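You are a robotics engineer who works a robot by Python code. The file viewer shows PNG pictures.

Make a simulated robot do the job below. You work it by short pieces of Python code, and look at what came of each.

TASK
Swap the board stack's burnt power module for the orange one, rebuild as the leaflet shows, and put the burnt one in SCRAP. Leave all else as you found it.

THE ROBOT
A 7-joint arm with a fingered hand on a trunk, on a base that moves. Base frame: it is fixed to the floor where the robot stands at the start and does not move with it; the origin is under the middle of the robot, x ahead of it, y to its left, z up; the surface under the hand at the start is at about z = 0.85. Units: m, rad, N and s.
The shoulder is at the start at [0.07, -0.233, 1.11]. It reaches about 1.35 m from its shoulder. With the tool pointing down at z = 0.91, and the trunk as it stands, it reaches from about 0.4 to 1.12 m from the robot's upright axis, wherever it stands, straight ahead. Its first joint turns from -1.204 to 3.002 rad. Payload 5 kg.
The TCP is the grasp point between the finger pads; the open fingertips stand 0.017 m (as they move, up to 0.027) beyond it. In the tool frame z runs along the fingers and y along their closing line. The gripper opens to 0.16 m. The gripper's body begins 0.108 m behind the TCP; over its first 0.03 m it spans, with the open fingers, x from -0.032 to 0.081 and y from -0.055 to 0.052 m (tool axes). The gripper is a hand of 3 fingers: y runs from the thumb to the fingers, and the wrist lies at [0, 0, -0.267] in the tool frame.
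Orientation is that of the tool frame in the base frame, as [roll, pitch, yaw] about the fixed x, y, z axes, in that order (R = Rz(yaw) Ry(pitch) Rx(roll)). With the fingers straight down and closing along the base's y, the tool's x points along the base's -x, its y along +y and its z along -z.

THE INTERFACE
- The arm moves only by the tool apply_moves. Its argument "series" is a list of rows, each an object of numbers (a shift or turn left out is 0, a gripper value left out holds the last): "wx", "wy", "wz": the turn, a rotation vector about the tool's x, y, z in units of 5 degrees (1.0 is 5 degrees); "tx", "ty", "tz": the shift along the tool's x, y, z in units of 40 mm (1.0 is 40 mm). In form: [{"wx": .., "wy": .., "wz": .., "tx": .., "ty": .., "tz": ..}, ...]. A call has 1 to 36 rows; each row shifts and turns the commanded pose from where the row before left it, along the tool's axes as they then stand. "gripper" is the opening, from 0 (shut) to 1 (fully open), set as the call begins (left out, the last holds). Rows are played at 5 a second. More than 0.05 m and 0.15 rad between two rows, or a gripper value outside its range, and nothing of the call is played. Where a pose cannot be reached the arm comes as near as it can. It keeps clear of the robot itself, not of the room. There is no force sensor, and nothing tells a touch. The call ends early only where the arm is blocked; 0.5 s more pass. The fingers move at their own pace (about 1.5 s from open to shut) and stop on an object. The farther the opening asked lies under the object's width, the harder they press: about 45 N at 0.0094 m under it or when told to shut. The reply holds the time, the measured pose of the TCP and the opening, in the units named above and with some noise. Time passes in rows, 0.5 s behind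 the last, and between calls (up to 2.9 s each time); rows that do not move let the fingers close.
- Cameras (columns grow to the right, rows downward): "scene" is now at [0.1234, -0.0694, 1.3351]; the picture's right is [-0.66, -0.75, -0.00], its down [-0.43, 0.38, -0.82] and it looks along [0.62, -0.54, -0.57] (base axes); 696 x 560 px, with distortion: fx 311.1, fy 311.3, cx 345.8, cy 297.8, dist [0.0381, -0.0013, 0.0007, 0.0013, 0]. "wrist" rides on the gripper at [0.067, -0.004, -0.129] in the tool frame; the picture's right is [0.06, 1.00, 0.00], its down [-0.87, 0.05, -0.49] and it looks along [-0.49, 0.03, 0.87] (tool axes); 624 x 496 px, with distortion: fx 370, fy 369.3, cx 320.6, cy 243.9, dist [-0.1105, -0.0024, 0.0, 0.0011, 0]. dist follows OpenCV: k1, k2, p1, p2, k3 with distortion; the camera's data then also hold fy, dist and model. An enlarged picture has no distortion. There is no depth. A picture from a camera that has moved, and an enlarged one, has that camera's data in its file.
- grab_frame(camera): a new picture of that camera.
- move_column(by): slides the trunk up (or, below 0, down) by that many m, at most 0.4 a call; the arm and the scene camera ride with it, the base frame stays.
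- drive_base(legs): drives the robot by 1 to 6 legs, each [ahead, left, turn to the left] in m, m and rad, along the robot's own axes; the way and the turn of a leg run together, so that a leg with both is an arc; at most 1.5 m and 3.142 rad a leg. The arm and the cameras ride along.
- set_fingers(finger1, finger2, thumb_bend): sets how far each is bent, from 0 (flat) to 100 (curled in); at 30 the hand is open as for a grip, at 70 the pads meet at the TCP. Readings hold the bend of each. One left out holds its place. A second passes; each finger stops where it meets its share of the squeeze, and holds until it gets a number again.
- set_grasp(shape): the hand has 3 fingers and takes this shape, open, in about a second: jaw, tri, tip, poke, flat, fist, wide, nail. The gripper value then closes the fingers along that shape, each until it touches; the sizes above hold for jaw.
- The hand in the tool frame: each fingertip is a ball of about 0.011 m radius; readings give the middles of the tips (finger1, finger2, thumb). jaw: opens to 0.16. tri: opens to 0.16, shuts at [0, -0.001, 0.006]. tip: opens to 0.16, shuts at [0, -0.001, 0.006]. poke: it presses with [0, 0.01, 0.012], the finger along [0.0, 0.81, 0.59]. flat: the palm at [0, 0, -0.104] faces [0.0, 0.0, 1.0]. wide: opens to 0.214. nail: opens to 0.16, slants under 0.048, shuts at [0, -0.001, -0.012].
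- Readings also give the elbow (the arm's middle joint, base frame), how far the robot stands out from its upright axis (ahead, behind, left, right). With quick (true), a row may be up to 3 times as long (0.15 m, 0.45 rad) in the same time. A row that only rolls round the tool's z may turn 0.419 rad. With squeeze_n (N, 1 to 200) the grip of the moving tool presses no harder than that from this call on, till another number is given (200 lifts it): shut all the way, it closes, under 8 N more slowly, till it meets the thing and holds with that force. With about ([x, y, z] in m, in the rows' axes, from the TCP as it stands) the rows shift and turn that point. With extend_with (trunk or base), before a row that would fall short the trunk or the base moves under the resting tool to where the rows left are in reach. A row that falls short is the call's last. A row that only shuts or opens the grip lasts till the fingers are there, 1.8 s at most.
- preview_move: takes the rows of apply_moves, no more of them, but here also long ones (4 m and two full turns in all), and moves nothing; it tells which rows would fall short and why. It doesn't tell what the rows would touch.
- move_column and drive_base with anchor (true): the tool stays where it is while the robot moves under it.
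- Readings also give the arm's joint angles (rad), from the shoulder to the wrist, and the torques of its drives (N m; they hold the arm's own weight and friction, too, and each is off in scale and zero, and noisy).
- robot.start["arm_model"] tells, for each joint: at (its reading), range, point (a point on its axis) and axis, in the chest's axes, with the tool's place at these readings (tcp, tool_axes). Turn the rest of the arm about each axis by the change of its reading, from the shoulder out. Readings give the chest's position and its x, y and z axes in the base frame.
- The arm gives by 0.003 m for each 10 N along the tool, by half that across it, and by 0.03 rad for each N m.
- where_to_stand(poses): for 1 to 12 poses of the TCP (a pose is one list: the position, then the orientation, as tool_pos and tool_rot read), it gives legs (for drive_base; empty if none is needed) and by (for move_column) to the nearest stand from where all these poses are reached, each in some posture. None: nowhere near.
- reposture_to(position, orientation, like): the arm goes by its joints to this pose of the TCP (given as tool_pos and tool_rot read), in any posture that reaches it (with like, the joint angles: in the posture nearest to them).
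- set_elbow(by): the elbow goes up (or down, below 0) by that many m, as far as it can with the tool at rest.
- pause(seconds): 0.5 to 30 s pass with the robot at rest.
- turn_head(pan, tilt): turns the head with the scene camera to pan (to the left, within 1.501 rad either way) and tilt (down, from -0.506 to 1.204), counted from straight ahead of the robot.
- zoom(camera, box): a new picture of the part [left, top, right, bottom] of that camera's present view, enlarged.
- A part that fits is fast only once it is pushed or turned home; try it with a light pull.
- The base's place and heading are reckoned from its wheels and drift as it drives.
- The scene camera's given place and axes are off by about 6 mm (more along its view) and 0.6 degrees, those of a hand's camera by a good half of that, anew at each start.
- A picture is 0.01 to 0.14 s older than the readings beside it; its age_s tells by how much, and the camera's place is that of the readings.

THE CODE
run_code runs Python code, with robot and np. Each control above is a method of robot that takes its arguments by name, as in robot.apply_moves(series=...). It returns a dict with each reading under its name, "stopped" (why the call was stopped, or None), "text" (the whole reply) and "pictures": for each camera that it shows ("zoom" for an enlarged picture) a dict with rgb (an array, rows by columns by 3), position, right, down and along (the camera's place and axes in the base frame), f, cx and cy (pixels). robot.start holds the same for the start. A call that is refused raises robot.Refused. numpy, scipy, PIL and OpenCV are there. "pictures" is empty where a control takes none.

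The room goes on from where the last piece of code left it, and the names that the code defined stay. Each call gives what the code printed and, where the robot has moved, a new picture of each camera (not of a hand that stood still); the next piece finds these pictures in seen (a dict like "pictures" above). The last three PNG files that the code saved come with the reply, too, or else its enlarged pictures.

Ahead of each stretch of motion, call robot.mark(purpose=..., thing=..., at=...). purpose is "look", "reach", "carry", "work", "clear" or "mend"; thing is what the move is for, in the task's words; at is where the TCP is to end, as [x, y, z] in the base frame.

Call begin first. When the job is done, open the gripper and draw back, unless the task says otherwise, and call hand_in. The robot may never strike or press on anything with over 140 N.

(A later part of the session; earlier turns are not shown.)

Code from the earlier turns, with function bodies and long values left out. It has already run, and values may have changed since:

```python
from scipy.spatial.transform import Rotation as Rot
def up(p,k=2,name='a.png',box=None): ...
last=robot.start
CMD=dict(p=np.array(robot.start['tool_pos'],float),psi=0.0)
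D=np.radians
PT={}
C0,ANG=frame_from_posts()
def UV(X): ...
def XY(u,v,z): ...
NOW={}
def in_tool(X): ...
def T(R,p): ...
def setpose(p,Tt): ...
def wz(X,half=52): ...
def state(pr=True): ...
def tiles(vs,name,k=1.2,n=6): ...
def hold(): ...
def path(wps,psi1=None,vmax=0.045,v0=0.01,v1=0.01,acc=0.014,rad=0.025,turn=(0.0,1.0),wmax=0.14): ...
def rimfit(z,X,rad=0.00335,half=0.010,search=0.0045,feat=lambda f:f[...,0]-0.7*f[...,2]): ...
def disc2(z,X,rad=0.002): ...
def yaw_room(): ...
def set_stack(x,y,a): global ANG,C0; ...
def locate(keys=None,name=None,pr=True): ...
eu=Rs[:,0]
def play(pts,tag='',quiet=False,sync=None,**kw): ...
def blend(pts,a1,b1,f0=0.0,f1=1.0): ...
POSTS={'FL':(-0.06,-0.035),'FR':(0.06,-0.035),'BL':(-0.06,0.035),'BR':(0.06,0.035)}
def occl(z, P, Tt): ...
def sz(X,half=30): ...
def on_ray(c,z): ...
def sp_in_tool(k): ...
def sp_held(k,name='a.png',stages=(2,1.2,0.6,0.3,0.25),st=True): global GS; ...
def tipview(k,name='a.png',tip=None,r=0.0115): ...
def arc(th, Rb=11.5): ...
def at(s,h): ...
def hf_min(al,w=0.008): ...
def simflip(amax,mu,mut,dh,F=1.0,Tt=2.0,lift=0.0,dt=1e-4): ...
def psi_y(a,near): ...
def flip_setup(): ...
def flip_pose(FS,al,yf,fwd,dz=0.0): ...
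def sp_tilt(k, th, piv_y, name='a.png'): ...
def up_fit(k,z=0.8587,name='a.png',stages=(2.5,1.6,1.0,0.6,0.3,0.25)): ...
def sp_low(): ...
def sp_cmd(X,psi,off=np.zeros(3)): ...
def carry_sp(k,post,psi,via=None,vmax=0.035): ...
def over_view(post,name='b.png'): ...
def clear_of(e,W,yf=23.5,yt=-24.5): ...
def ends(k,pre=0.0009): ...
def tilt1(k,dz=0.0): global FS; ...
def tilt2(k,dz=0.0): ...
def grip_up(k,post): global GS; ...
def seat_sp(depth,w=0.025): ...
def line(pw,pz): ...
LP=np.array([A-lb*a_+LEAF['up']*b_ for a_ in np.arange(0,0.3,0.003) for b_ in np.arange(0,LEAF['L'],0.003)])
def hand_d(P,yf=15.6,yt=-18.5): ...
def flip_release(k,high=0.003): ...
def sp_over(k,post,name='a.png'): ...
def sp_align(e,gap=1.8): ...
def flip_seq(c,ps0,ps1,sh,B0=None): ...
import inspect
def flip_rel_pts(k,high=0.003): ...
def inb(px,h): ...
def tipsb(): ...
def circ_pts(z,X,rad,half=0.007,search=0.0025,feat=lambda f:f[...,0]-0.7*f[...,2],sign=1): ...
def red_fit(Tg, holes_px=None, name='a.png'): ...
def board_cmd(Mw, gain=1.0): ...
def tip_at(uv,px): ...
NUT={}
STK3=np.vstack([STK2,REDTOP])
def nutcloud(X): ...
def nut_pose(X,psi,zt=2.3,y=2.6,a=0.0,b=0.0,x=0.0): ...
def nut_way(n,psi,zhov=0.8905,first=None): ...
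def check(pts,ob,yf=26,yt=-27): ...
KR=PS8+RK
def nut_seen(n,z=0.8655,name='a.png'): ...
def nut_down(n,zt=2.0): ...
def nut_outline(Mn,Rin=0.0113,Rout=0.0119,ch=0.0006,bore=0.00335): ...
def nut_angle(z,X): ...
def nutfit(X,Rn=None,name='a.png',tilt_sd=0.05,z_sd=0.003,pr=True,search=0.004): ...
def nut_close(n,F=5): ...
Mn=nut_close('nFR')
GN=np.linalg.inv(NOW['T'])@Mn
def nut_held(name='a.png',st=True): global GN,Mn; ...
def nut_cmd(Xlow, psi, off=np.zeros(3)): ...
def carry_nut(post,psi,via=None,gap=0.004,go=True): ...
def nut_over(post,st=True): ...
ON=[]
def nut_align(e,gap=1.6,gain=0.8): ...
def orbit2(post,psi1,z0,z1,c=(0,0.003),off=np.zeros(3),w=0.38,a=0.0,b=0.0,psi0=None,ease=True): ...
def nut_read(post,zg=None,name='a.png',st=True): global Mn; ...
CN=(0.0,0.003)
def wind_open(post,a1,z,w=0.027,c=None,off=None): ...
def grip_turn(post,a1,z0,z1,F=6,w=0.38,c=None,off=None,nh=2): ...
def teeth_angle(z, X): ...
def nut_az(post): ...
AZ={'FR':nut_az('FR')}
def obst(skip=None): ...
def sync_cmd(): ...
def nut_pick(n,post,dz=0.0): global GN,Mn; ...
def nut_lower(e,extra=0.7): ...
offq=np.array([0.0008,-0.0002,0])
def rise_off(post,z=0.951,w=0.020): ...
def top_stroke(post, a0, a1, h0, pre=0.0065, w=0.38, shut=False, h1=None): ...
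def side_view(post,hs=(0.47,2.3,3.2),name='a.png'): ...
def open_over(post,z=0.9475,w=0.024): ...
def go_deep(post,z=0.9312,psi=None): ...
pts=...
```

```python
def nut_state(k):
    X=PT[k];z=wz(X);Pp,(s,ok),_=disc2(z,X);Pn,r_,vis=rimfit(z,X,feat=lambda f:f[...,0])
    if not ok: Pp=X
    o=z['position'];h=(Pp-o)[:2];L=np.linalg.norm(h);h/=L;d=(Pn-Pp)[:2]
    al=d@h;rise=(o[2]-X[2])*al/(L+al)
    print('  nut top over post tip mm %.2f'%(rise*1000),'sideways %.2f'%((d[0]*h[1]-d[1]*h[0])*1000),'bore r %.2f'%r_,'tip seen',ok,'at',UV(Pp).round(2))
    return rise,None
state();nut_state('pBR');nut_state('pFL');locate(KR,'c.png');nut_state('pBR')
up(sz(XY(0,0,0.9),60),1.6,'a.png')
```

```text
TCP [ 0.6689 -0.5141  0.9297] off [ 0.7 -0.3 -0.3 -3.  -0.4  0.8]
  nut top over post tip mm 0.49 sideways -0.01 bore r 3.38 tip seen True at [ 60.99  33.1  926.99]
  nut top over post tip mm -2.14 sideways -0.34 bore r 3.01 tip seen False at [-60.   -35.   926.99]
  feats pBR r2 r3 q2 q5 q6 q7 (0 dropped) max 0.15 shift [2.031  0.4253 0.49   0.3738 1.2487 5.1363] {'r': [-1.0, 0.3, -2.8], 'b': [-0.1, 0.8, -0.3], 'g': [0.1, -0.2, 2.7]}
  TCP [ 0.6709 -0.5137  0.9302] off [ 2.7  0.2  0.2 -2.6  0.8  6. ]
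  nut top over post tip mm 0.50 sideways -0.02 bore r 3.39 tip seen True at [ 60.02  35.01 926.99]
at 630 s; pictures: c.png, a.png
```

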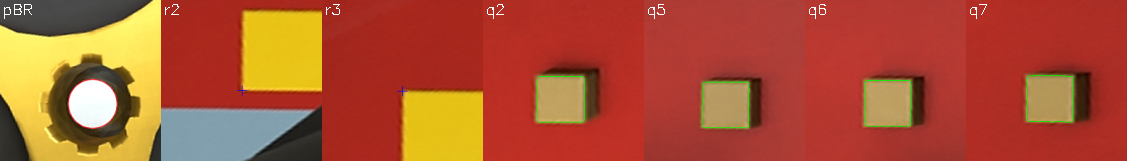

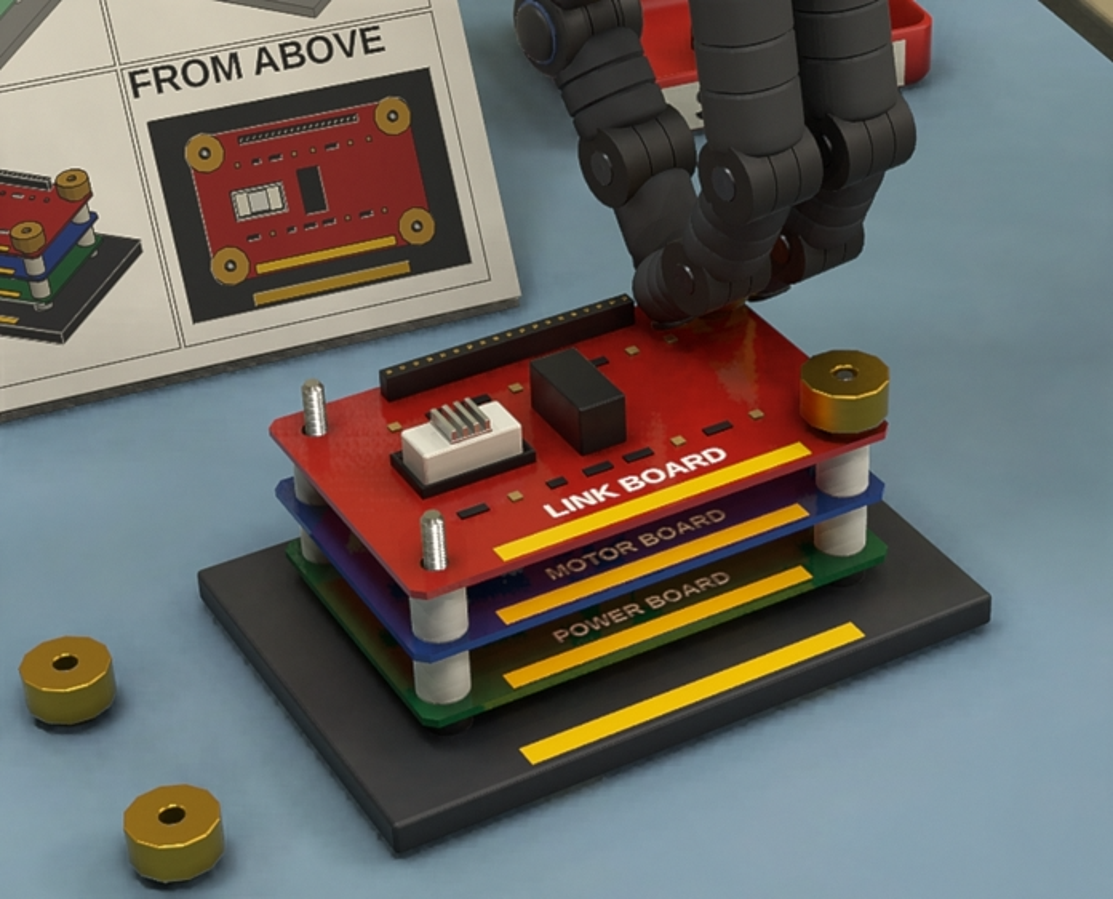

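```python
AZ['BR']=88.2;ON.append('nBR');NUT['nBR']=XY(*POSTS['BR'],0.9276)
uu=(STK3-C0)@eu;print((np.abs(uu)>0.1).sum());STK3=STK3[np.abs(uu)<0.1]
for n in ('nFL','nBL'):
    ob=np.vstack([obst(n),LP])
    print(n,[(p,float(min(clear_of(nut_pose(NUT[n]+[0,0,dz],D(p)),ob,26,-27)[0] for dz in (0,0.015,0.03)))) for p in range(-120,221,20)])
g,w=nut_way('nFL',88)
pts=blend(path(w,D(88),vmax=0.04,v0=0.004,v1=0.005,acc=0.009,rad=[0.010,0.03],turn=(0.08,0.78),wmax=0.138),g[2],0,0.05,0.6)
check(pts,obst(),24,-25.5)
print([UV(e[0]).round(0).tolist()+[round(np.degrees(e[1]))] for e in pts])
```

```text
216
nFL [(-120, 5.5), (-100, 10.3), (-80, 5.5), (-60, 10.4), (-40, 3.5), (-20, -4.6), (0, -5.1), (20, 0.8), (40, 9.8), (60, 15.0), (80, 10.5), (100, 8.7), (120, 2.6), (140, -2.8), (160, -6.5), (180, -6.3), (200, -5.2), (220, 2.0)]
nBL [(-120, 7.1), (-100, 10.5), (-80, 14.8), (-60, 9.7), (-40, 0.8), (-20, -5.9), (0, -6.4), (20, 1.3), (40, 9.9), (60, 5.5), (80, 10.3), (100, 5.5), (120, 1.6), (140, -5.8), (160, -7.7), (180, -7.6), (200, -5.0), (220, 1.0)]
11 rows; clearance [4.6, 14.0, 13.9, 9.2, 9.8, 9.5, 19.8, 38.2, 34.8, 19.8, 13.4] every row is in reach
[[60.0, 37.0, 938.0, 88], [58.0, 37.0, 954.0, 88], [36.0, 28.0, 957.0, 88], [5.0, 17.0, 956.0, 88], [-31.0, 4.0, 956.0, 88], [-67.0, -9.0, 955.0, 88], [-103.0, -22.0, 954.0, 88], [-130.0, -32.0, 941.0, 88], [-134.0, -33.0, 917.0, 88], [-134.0, -33.0, 899.0, 88], [-134.0, -33.0, 890.0, 88]]
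at 630 s; pictures: scene, wrist
```

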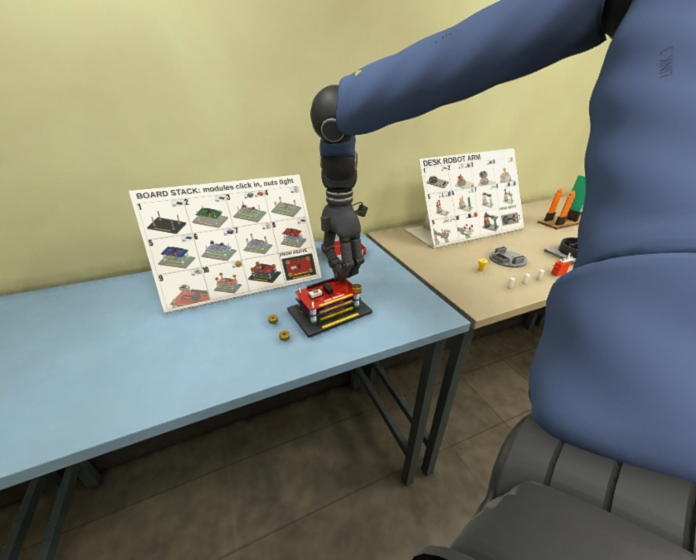

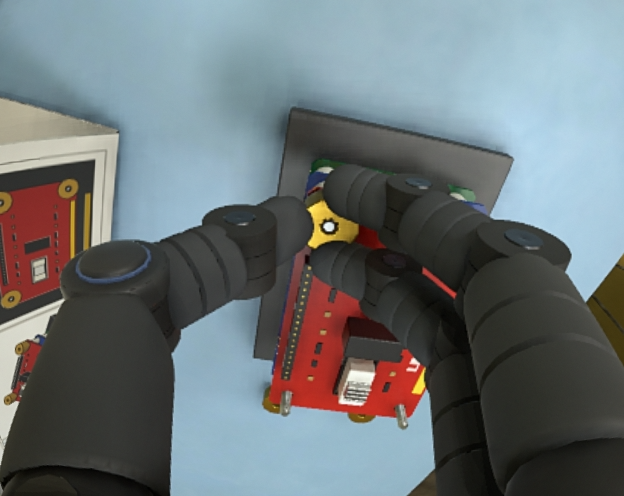

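```python
robot.mark(purpose='reach',thing='nut',at=[float(x) for x in g[0]])
play(hold()+pts,'to nut FL',sync=False,gripper=0.030/0.16,squeeze_n=30)
sync_cmd();nut_seen('nFL')
locate(KR,'c.png')
```

```text
t 633.9 cmd [ 0.6281 -0.312   0.8905] 88.0 w 0.0312 tips [[14.7, 25.2, 6.2], [-14.9, 24.9, 6.3], [0.2, -25.5, 3.9]] j [-0.67, 2.379, 0.67, 2.166, -1.075, 0.4, -0.323]
  sync [-0.1  0.2  0.3] [-0.   -0.01 -0.01]
  TCP [ 0.6266 -0.3124  0.8925] off [-1.4 -0.6  1.7  1.5  0.7  1.7]
  nut [-135.21  -35.42  865.5 ] r 3.37 in tool [-2.08  0.53 26.97]
  feats pFL s2 (0 dropped) max 0.06 shift [ 0.2342  0.1341 -0.2191 -1.0642 -0.4199  3.2344] {'r': [-1.0, 0.3, -2.8], 'b': [-0.1, 0.8, -0.3], 'g': [0.1, -0.2, 2.7]}
  TCP [ 0.6269 -0.3123  0.8922] off [-1.1 -0.5  1.4  0.4  0.3  4.9]
at 634 s; pictures: scene, wrist, a.png, c.png
```

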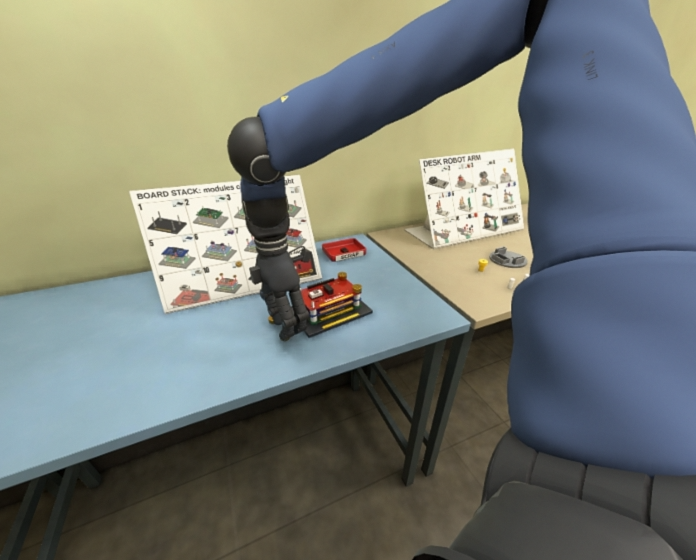

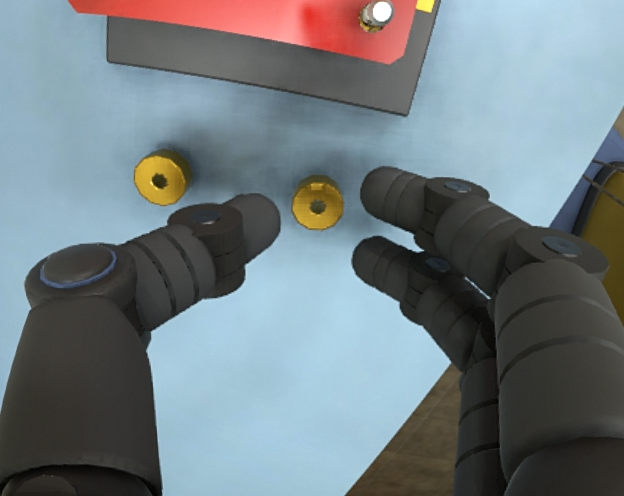

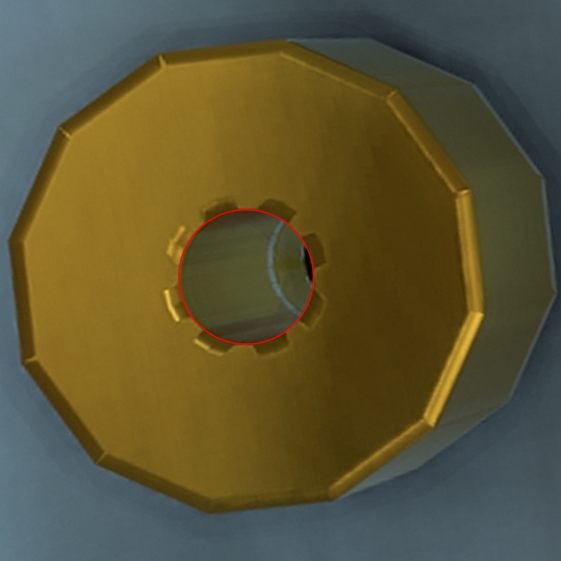

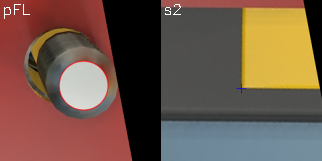

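```python
nut_seen('nFL');nut_down('nFL')
```

```text
TCP [ 0.6266 -0.3124  0.8925] off [-1.4 -0.6  1.7  1.5  0.7  1.7]
  nut [-135.21  -35.43  865.5 ] r 3.37 in tool [-2.08  0.54 26.97]
t 635.4 cmd [ 0.6299 -0.3097  0.8658] 88.0 w 0.0271 tips [[15.3, 23.9, 5.7], [-15.6, 24.7, 6.1], [-0.3, -25.8, 4.6]] j [-0.709, 2.386, 0.66, 2.166, -1.045, 0.358, -0.312]
  TCP [ 0.6291 -0.3093  0.8688] off [-0.8  0.5  2.9  2.5 -2.7  0.3]
  nut [-135.26  -35.42  865.5 ] r 3.35 in tool [1.08 3.14 3.28]
at 635 s; pictures: scene, wrist, a.png
```

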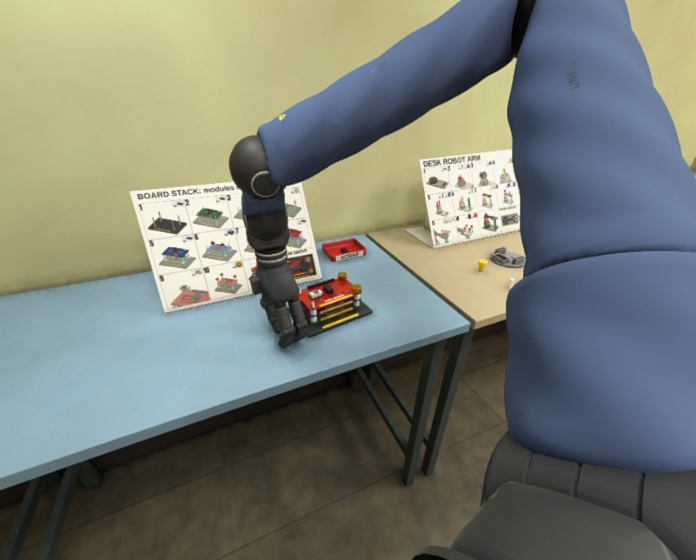

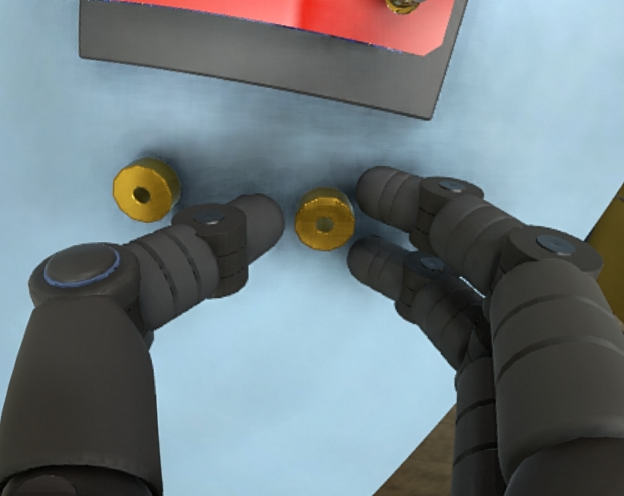

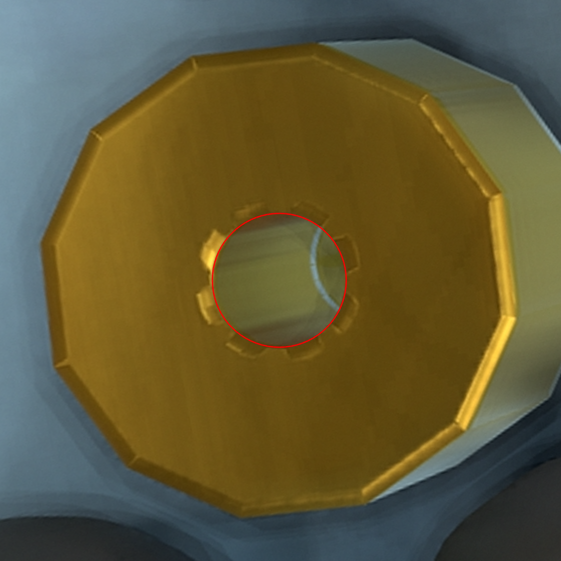

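```python
nut_pick('nFL','FL')
```

```text
t 636.6 cmd [ 0.6299 -0.3097  0.8658] 88.0 w 0.0136 tips [[14.8, 16.0, 6.1], [-15.0, 13.8, 6.1], [0.3, -19.1, 4.2]] j [-0.707, 2.384, 0.66, 2.169, -1.045, 0.351, -0.312]
  TCP [ 0.63   -0.3101  0.8682] off [  0.1  -0.3   2.4   1.7 -10.9   1.4]
  nut top [-134.4   -33.55  867.44] lean [-1.7 -2.5] angle -4.8 n 56 sd z 0.22 tilt [0.3 0.3] in tool [1.39 2.33 0.76] [-0.037  0.039 -0.999]
t 637.4 cmd [ 0.6299 -0.3097  0.8808] 88.0 w 0.0122 tips [[14.8, 16.0, 6.1], [-15.0, 13.8, 6.1], [0.5, -19.4, 4.8]] j [-0.686, 2.386, 0.661, 2.166, -1.054, 0.38, -0.316]
  TCP [ 0.6283 -0.3107  0.8817] off [-1.6 -0.9  0.8  3.7 -2.1  0.4]
  nut top [-133.57  -35.23  880.33] lean [-1.7 -1.2] angle -4.0 n 59 sd z 0.27 tilt [0.3 0.3] in tool [1.34 2.4  1.34] [-0.036  0.024 -0.999]
at 637 s; pictures: scene, wrist, b.png, a.png
```

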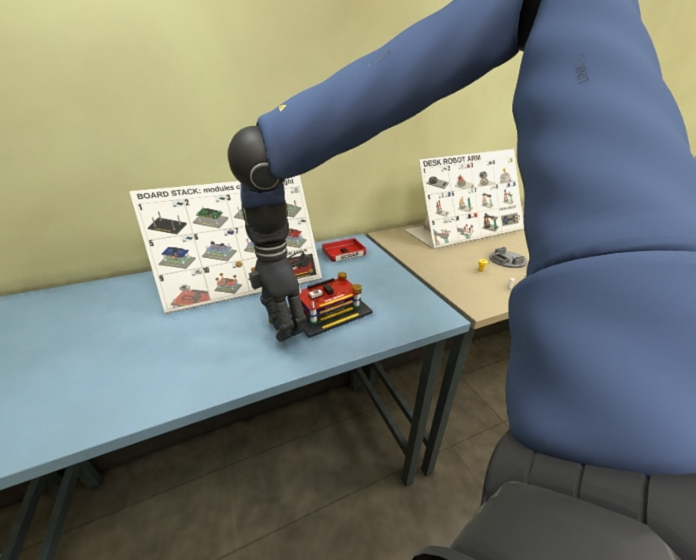

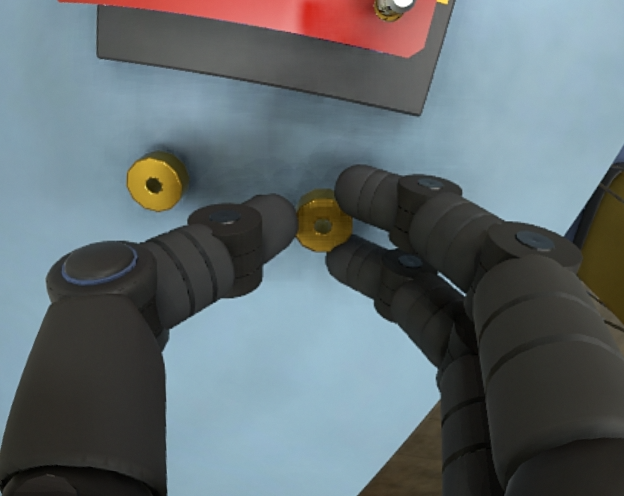

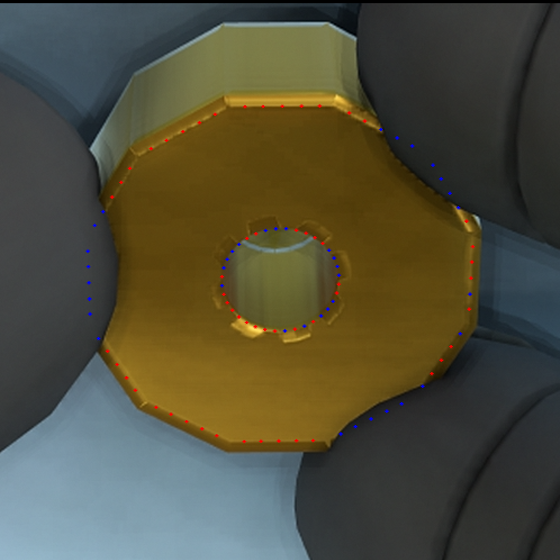

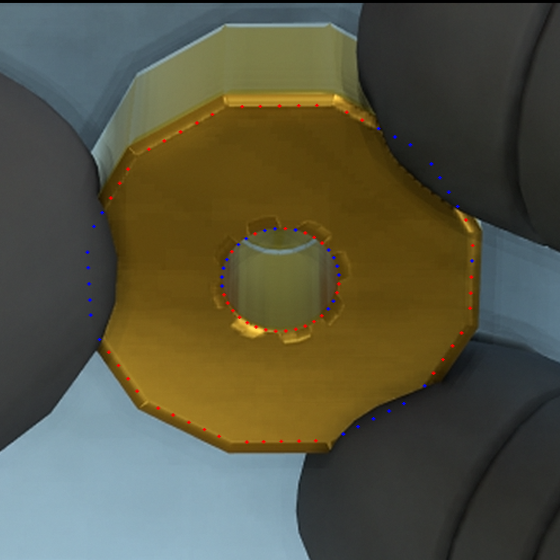

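```python
GZ=dict(z=3.6,a=np.array([0.01,0.005,-1.0]))
def nut_held(name='a.png',st=True):
    global GN,Mn
    if st: state()
    M=nutfit((NOW['T']@GN)[:3,3],name=name,search=0.003);o=setpose(NOW['w'],NOW['T'])['position']
    a,b=in_tool(o),in_tool(M[:3,3]);P=a+(b-a)*(GZ['z']-a[2])/(b[2]-a[2]);ax=GZ['a']/np.linalg.norm(GZ['a'])
    x=NOW['R'].T@M[:3,0];x-=ax*(x@ax);x/=np.linalg.norm(x);GN=T(np.stack([x,np.cross(ax,x),ax],1),P/1000);Mn=NOW['T']@GN;print('  taken as',P.round(2));return Mn
nut_held()
pts=carry_nut('FL',168,gap=0.003)
e=nut_over('FL');over_view('FL')
```

```text
TCP [ 0.6283 -0.3107  0.8817] off [-1.6 -0.9  0.8  3.7 -2.1  0.4]
  nut top [-133.83  -35.26  879.84] lean [-1.1 -0.9] angle -4.1 n 55 sd z 0.31 tilt [0.3 0.3] in tool [1.08 2.4  1.83] [-0.024  0.02  -1.   ]
  taken as [0.18 2.47 3.6 ]
14 rows; clearance [24.1, 30.1, 29.2, 26.1, 28.0, 28.0, 28.7, 25.9, 22.5, 17.9, 13.6, 13.7, 13.5, 9.1] every row is in reach
t 640.7 cmd [ 0.6152 -0.3822  0.9486] 168.0 w 0.0122 tips [[14.8, 16.0, 6.1], [-15.0, 13.8, 6.1], [0.5, -19.4, 4.8]] j [-0.461, 2.342, 0.501, 2.15, -1.091, 0.485, -1.854]
  feats pBL r1 r4 q0 q1 q3 q4 q5 q6 q7 (0 dropped) max 0.11 shift [-0.0188  1.1955  0.2095 -0.2714  1.3688  6.5104] {'r': [-0.8, -0.4, -4.5], 'b': [-0.1, 0.8, -0.3], 'g': [0.1, -0.2, 2.7]}
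  TCP [ 0.6159 -0.3818  0.9483] off [ 0.7  0.4 -0.3 -0.3  2.   2.4]
  nut top [-60.52 -34.14 945.2 ] lean [-0.8  1.3] angle -13.9 n 63 sd z 0.21 tilt [0.4 0.3] in tool [0.45 2.42 3.08] [ 0.03 -0.01 -1.  ]
  taken as [0.18 2.44 3.6 ]
  lower end from post tip [-0.5   0.57  2.68]
at 641 s; pictures: scene, wrist, c.png, a.png, b.png
```

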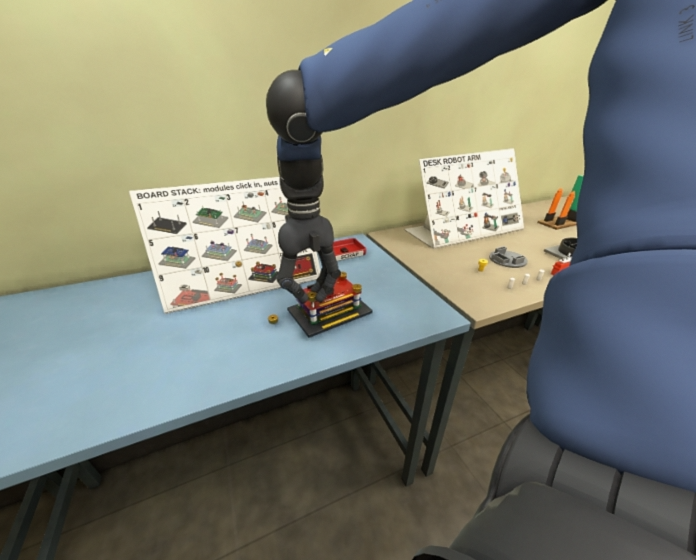

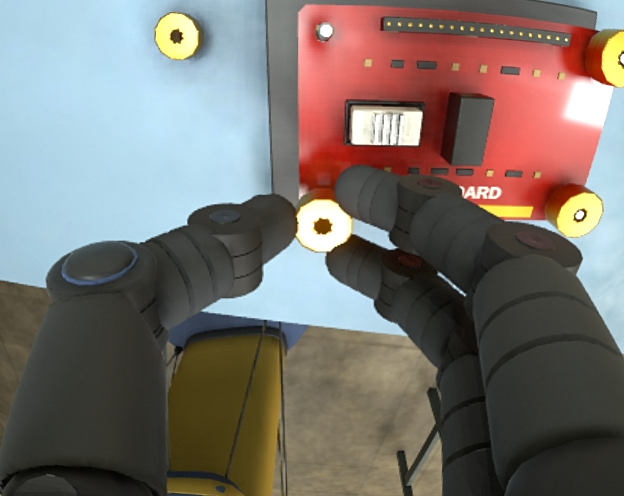

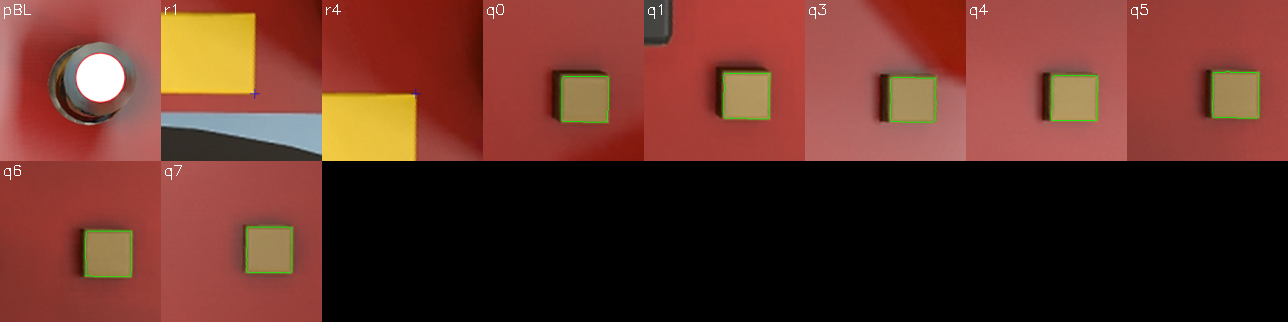

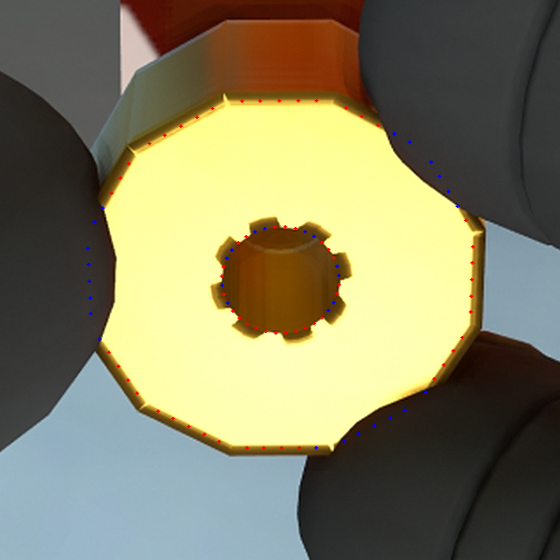

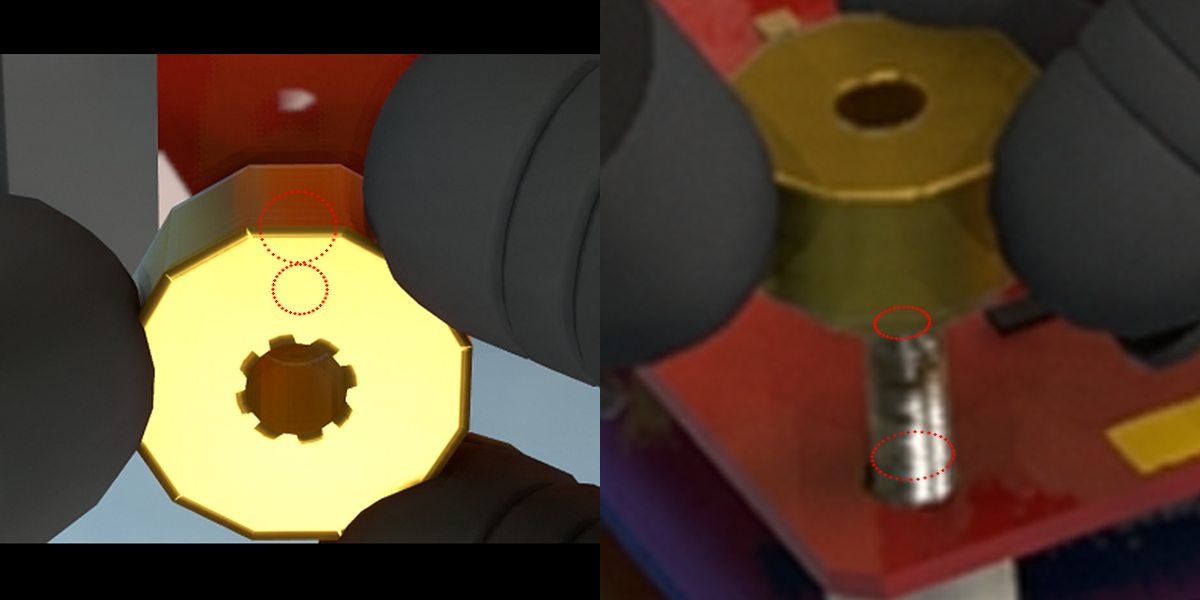

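```python
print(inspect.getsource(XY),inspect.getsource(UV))
set_stack(C0[0]-0.0008,C0[1]-0.0006,ANG-0.005)
eu=np.array([np.cos(ANG),np.sin(ANG),0]);ev=np.array([-np.sin(ANG),np.cos(ANG),0]);Rs=Rot.from_euler('z',ANG).as_matrix()
def nut_over(post,st=True):
    if st: state(False)
    locate([k for k in KR if k!='p'+post],'c.png');nut_held(st=False)
    e=UV(Mn[:3,3]-Mn[:3,2]*0.015)-np.array([*POSTS[post],0.927])*1000;print('  lower end from post tip',e.round(2));return e
e=nut_over('FL')
```

```text
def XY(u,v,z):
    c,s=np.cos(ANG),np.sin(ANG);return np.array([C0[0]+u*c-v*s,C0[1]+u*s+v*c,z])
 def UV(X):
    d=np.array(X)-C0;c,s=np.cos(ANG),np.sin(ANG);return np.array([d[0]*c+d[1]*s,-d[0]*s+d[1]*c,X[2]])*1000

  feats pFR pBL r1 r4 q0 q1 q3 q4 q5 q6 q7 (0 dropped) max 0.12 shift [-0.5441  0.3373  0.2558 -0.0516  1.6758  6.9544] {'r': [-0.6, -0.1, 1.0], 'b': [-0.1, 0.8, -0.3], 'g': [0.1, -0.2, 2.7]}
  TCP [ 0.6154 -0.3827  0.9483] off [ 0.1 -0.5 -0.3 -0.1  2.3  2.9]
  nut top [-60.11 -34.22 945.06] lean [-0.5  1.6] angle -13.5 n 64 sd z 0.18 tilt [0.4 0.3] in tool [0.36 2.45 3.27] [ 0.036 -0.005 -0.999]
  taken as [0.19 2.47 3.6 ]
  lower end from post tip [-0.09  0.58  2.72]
at 641 s; pictures: c.png, a.png
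```

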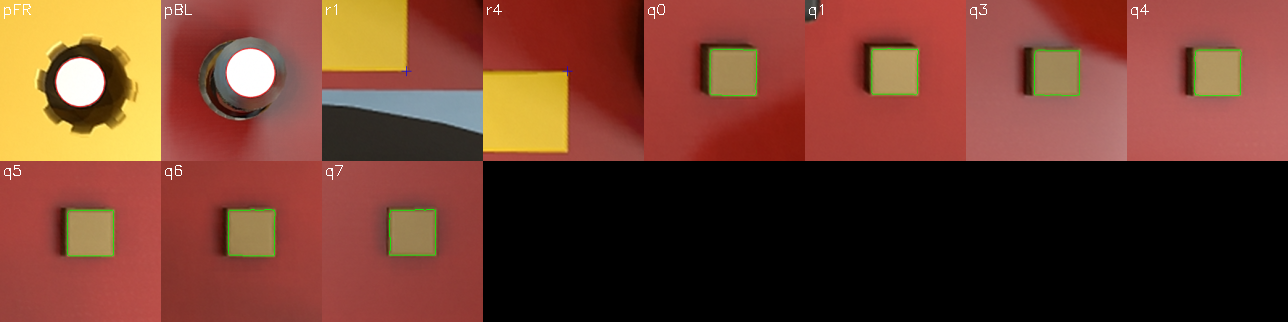

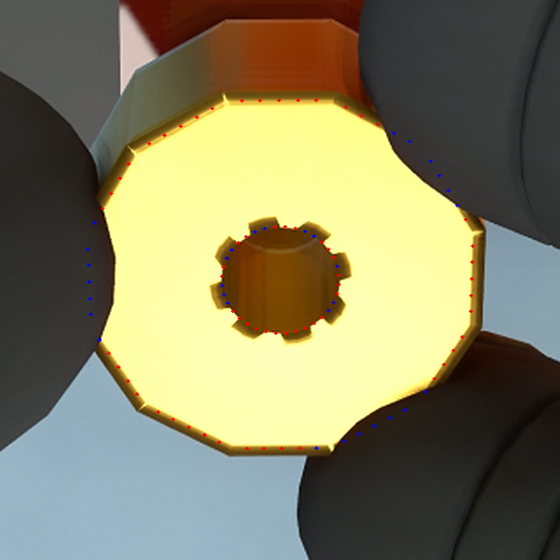

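```python
nut_lower(e*[1,0.7,1],extra=0.9)
e=nut_over('FL');over_view('FL')
```

```text
t 642.0 cmd [ 0.6149 -0.3822  0.9334] 168.0 w 0.0126 tips [[14.8, 16.0, 6.1], [-15.8, 16.1, 6.0], [0.5, -19.4, 4.8]] j [-0.48, 2.34, 0.497, 2.159, -1.077, 0.459, -1.843]
  feats pFR pBL r2 r4 q0 q1 q4 q5 q6 q7 (0 dropped) max 0.16 shift [-0.8136  0.3134 -0.2461 -0.9673  0.9557  7.8601] {'r': [-0.6, -0.1, 1.8], 'b': [-0.1, 0.8, -0.3], 'g': [0.1, -0.2, 2.7]}
  TCP [ 0.6145 -0.3819  0.9343] off [-0.4  0.3  0.9  0.5  1.8  1.8]
  nut top [-60.   -34.96 930.57] lean [0.1 1.1] angle -12.2 n 60 sd z 0.20 tilt [0.3 0.3] in tool [0.68 3.17 3.74] [ 0.027  0.006 -1.   ]
  taken as [0.75 3.16 3.6 ]
  lower end from post tip [ -0.01   0.09 -11.29]
at 642 s; pictures: scene, wrist, c.png, a.png, b.png
```

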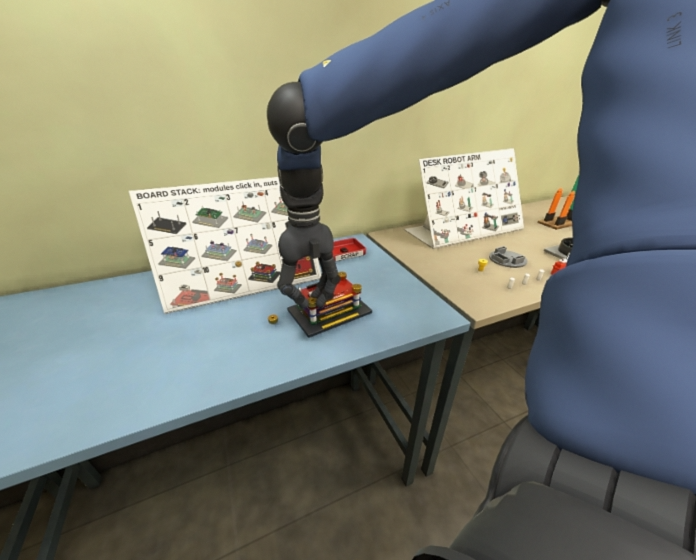

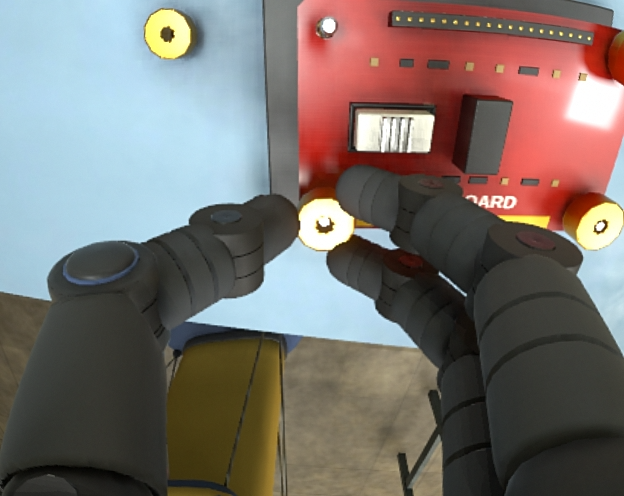

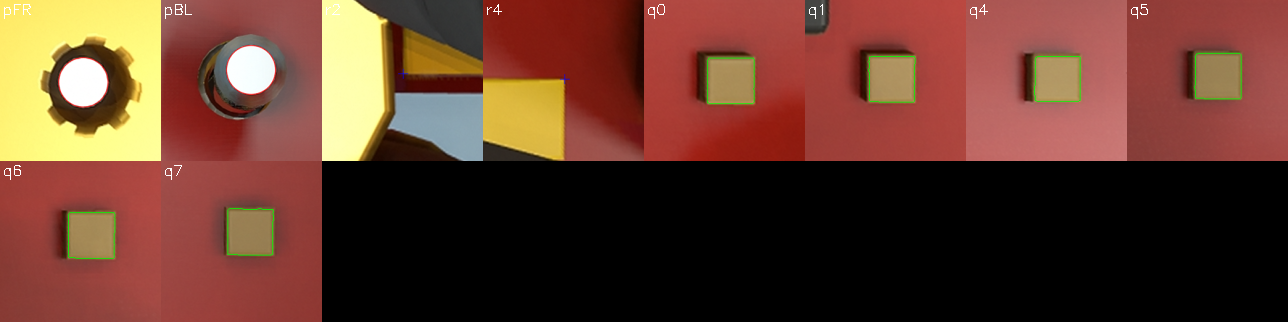

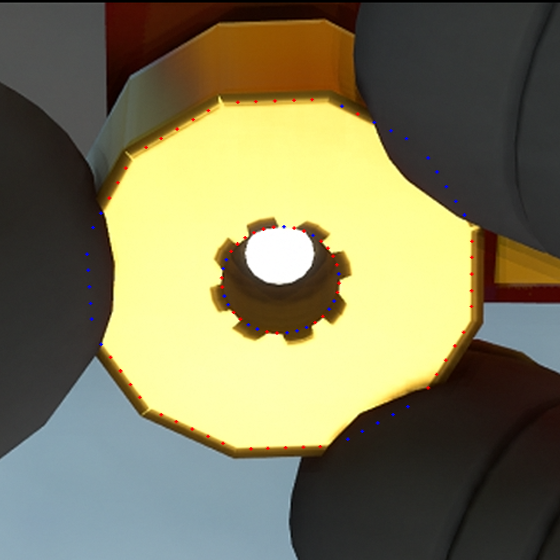

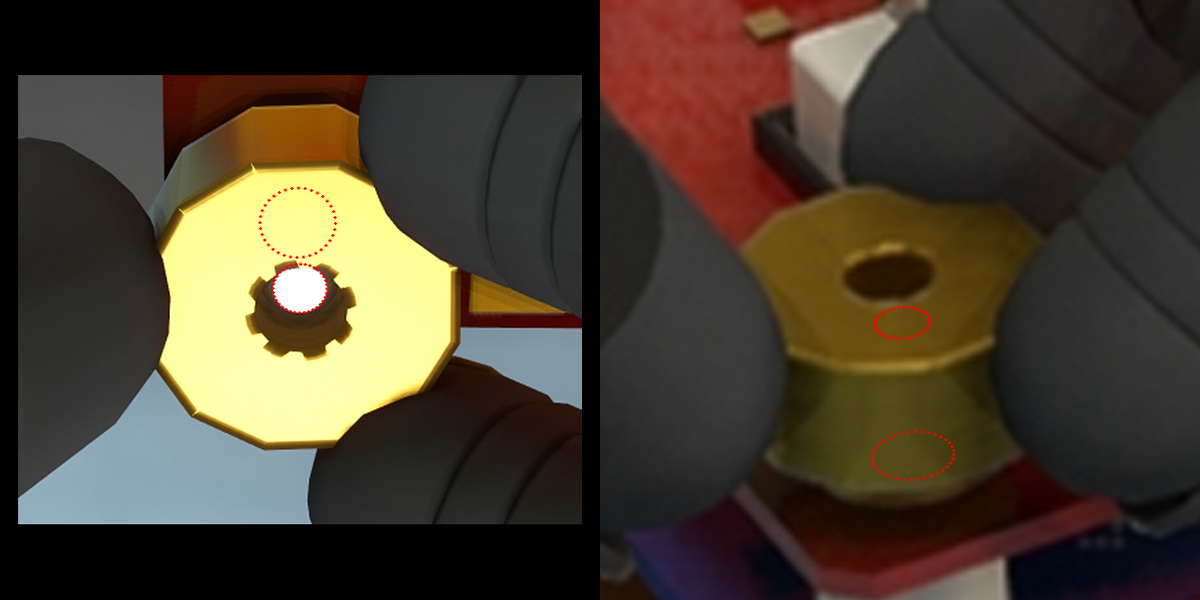

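```python
robot.mark(purpose='work',thing='nut',at=[float(x) for x in XY(*POSTS['FL'],0.9325)])
sync_cmd();a0=nut_az('FL')
offq=np.array([-0.0002,0.0,0])
first=orbit2('FL',D(162),0.9326,0.9326,c=(0.0003,0.0028),off=offq,w=0.13)
pts=first+orbit2('FL',D(85),0.9326,0.9322,c=(0.0003,0.0028),off=offq,psi0=D(162),w=0.33)
print(((first[0][0]-CMD['p'])*1000).round(1))
play(pts,'FL turn 1',sync=False,squeeze_n=6)
def nut_read(post,zg=None,name='a.png',st=True):
    global Mn
    if st: state(False)
    locate(KR,pr=False)
    rise,_=nut_state('p'+post);Mn=nutfit(XY(*POSTS[post],0.927+rise if zg is None else zg),name=name,tilt_sd=0.003,z_sd=0.0003,search=0.002)
    print('  TCP z %.1f'%(NOW['p'][2]*1000),'off',(NOW['off']*1000).round(1),'torques',np.round(last['joint torques'],2));return rise
nut_read('FL');a=nut_az('FL');print(yaw_room())
```

```text
sync [0.  0.4 0.2] [ 0.02 -0.    0.  ]
  azimuth mod 90: 17.8 (marks agree to 0.8)
[ 0.3 -0.6 -0.9]
t 643.8 cmd [ 0.6175 -0.3851  0.9322] 85.0 w 0.012 tips [[14.5, 15.2, 5.5], [-15.4, 14.3, 6.3], [0.5, -19.4, 4.8]] j [-0.529, 2.286, 0.578, 2.142, -1.154, 0.452, -0.422]
  nut top over post tip mm 3.31 sideways -0.02 bore r 3.46 tip seen True at [-60.02 -34.94 926.99]
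  nut top [-60.03 -34.96 930.27] lean [-0.2 -0.1] angle -2.9 n 61 sd z 0.17 tilt [0.1 0.2] in tool [0.16 2.7  3.16] [-0.007  0.001 -1.   ]
  TCP z 933.4 off [-0.3 -0.1  1.2] torques [29.28 21.06 11.86 -5.96 -0.31 -0.62  0.11]
  azimuth mod 90: 27.1 (marks agree to 0.2)
(np.float64(-104.99280486538096), np.float64(235.00035076524955))
at 644 s; pictures: scene, wrist, a.png
```

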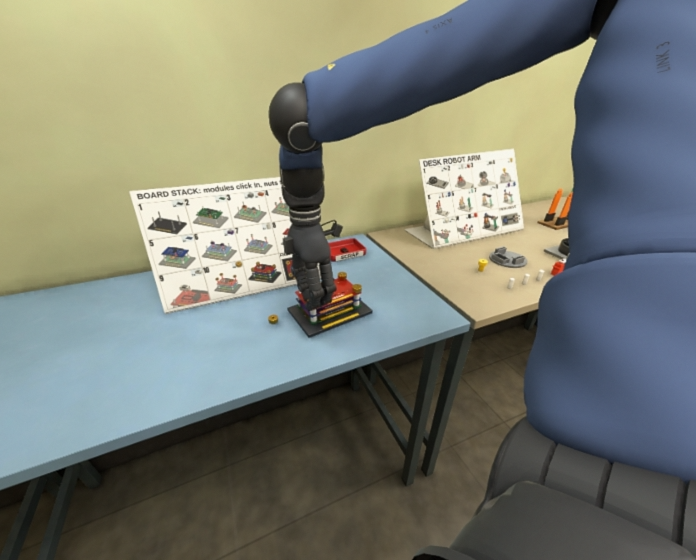

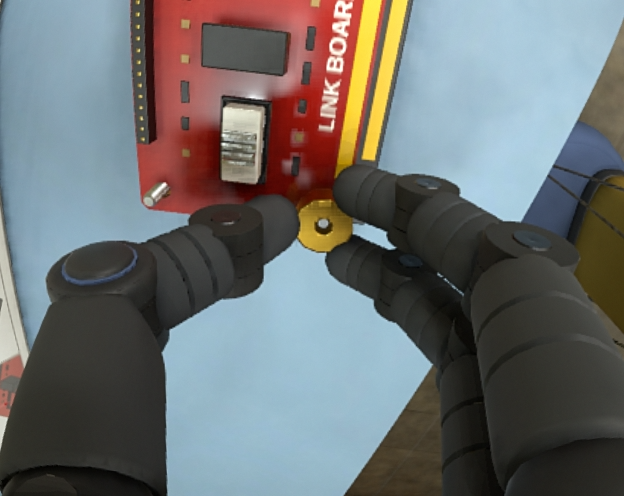

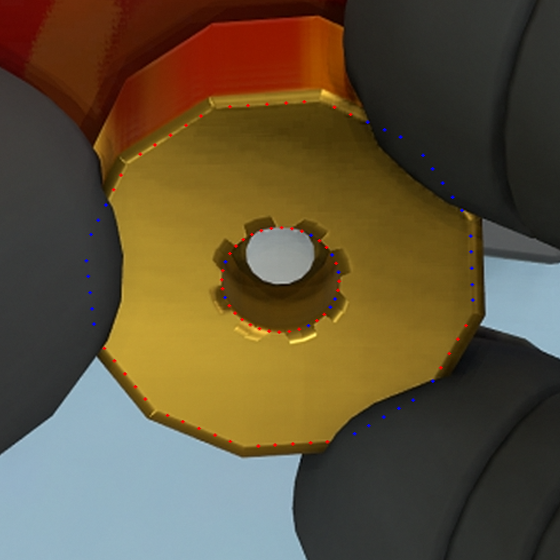

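```python
rise_off('FL')
top_stroke('FL',220,-102,3.3,pre=0.007,shut=True)
state();print(last['joint torques'],yaw_room())
tiles([side_view('FL',hs=(0.47,2.4,3.3)),side_view('FR',hs=(0.47,2.4,3.3))],'a.png',0.8,2)
```

```text
sync [-0.3  0.1 -0.2] [0. 0. 0.]
t 651.7 cmd [ 0.6147 -0.3852  0.9392] -102.0 w 0.0004 tips [[14.7, 2.1, 3.6], [-15.4, 2.8, 3.6], [-0.5, -5.4, 1.9]] j [-0.572, 2.241, 0.681, 2.131, -1.255, 0.452, 2.81]
  TCP [ 0.6155 -0.3849  0.9455] off [0.8 0.2 6.3 1.2 1.4 6.4]
[23.62, 18.64, 8.44, -3.33, 0.76, -0.48, 0.03] (np.float64(-112.02676141478942), np.float64(228.02368999535415))
at 652 s; pictures: scene, wrist, a.png
```

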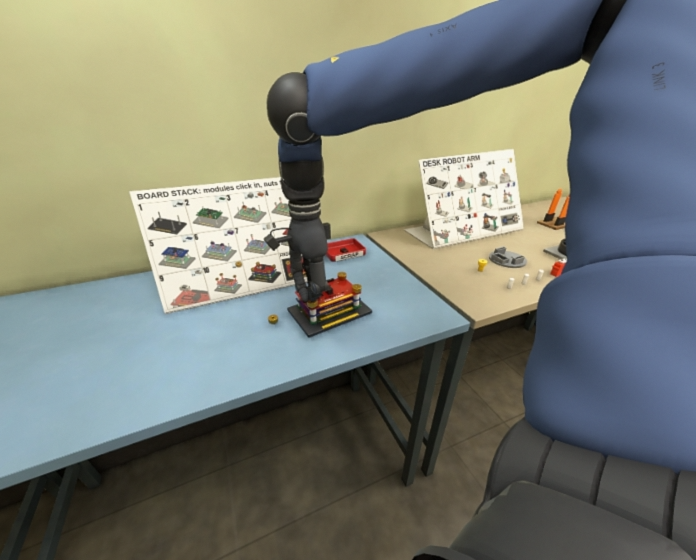

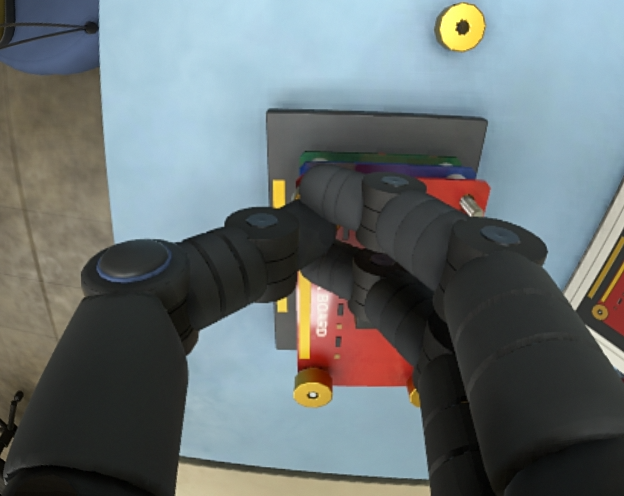

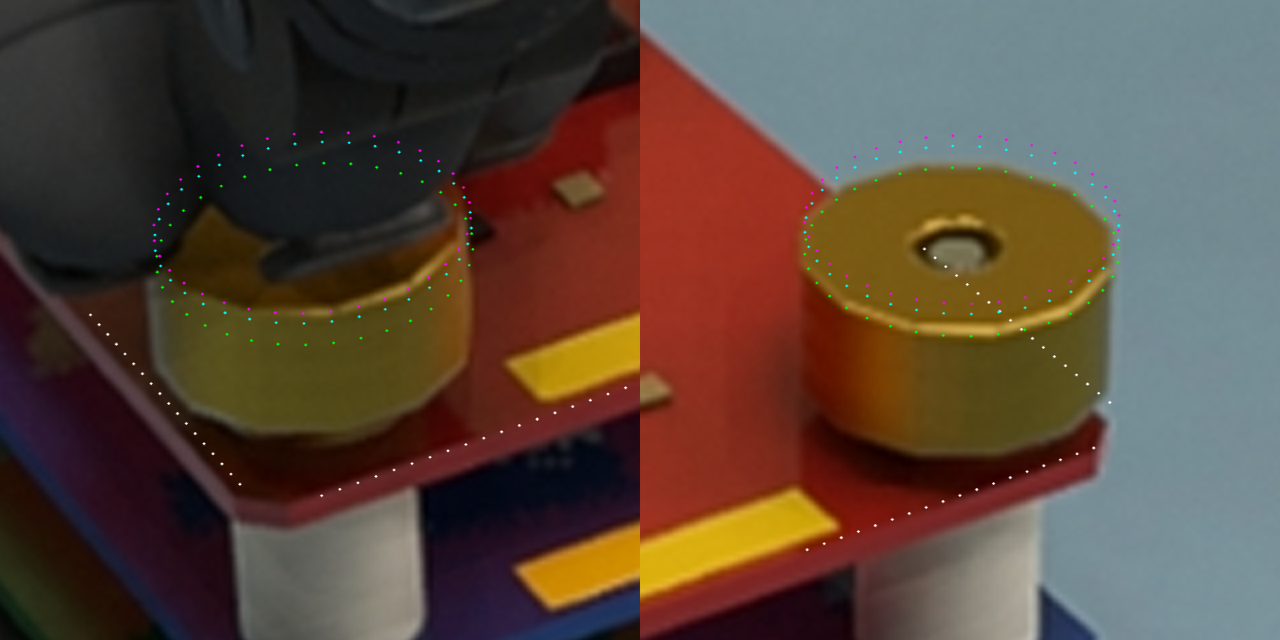

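```python
top_stroke('FL',220,-102,2.5,pre=0.0075)
state();print(last['joint torques'])
tiles([side_view('FL',hs=(0.47,2.4,3.3))],'a.png',0.8,1)
```

```text
sync [ 0.4  0.  -0.5] [-0.03  0.    0.  ]
t 659.5 cmd [ 0.6147 -0.3852  0.9379] -102.0 w 0.0004 tips [[14.7, 2.1, 3.6], [-15.4, 2.8, 3.6], [-0.2, -4.9, 1.7]] j [-0.559, 2.244, 0.661, 2.136, -1.236, 0.45, 2.815]
  TCP [ 0.6145 -0.3851  0.9452] off [-0.2  0.1  7.3  3.3 -2.9  5.9]
[21.61, 18.11, 6.34, -2.78, -0.48, -0.76, 0.09]
at 660 s; pictures: scene, wrist, a.png
```

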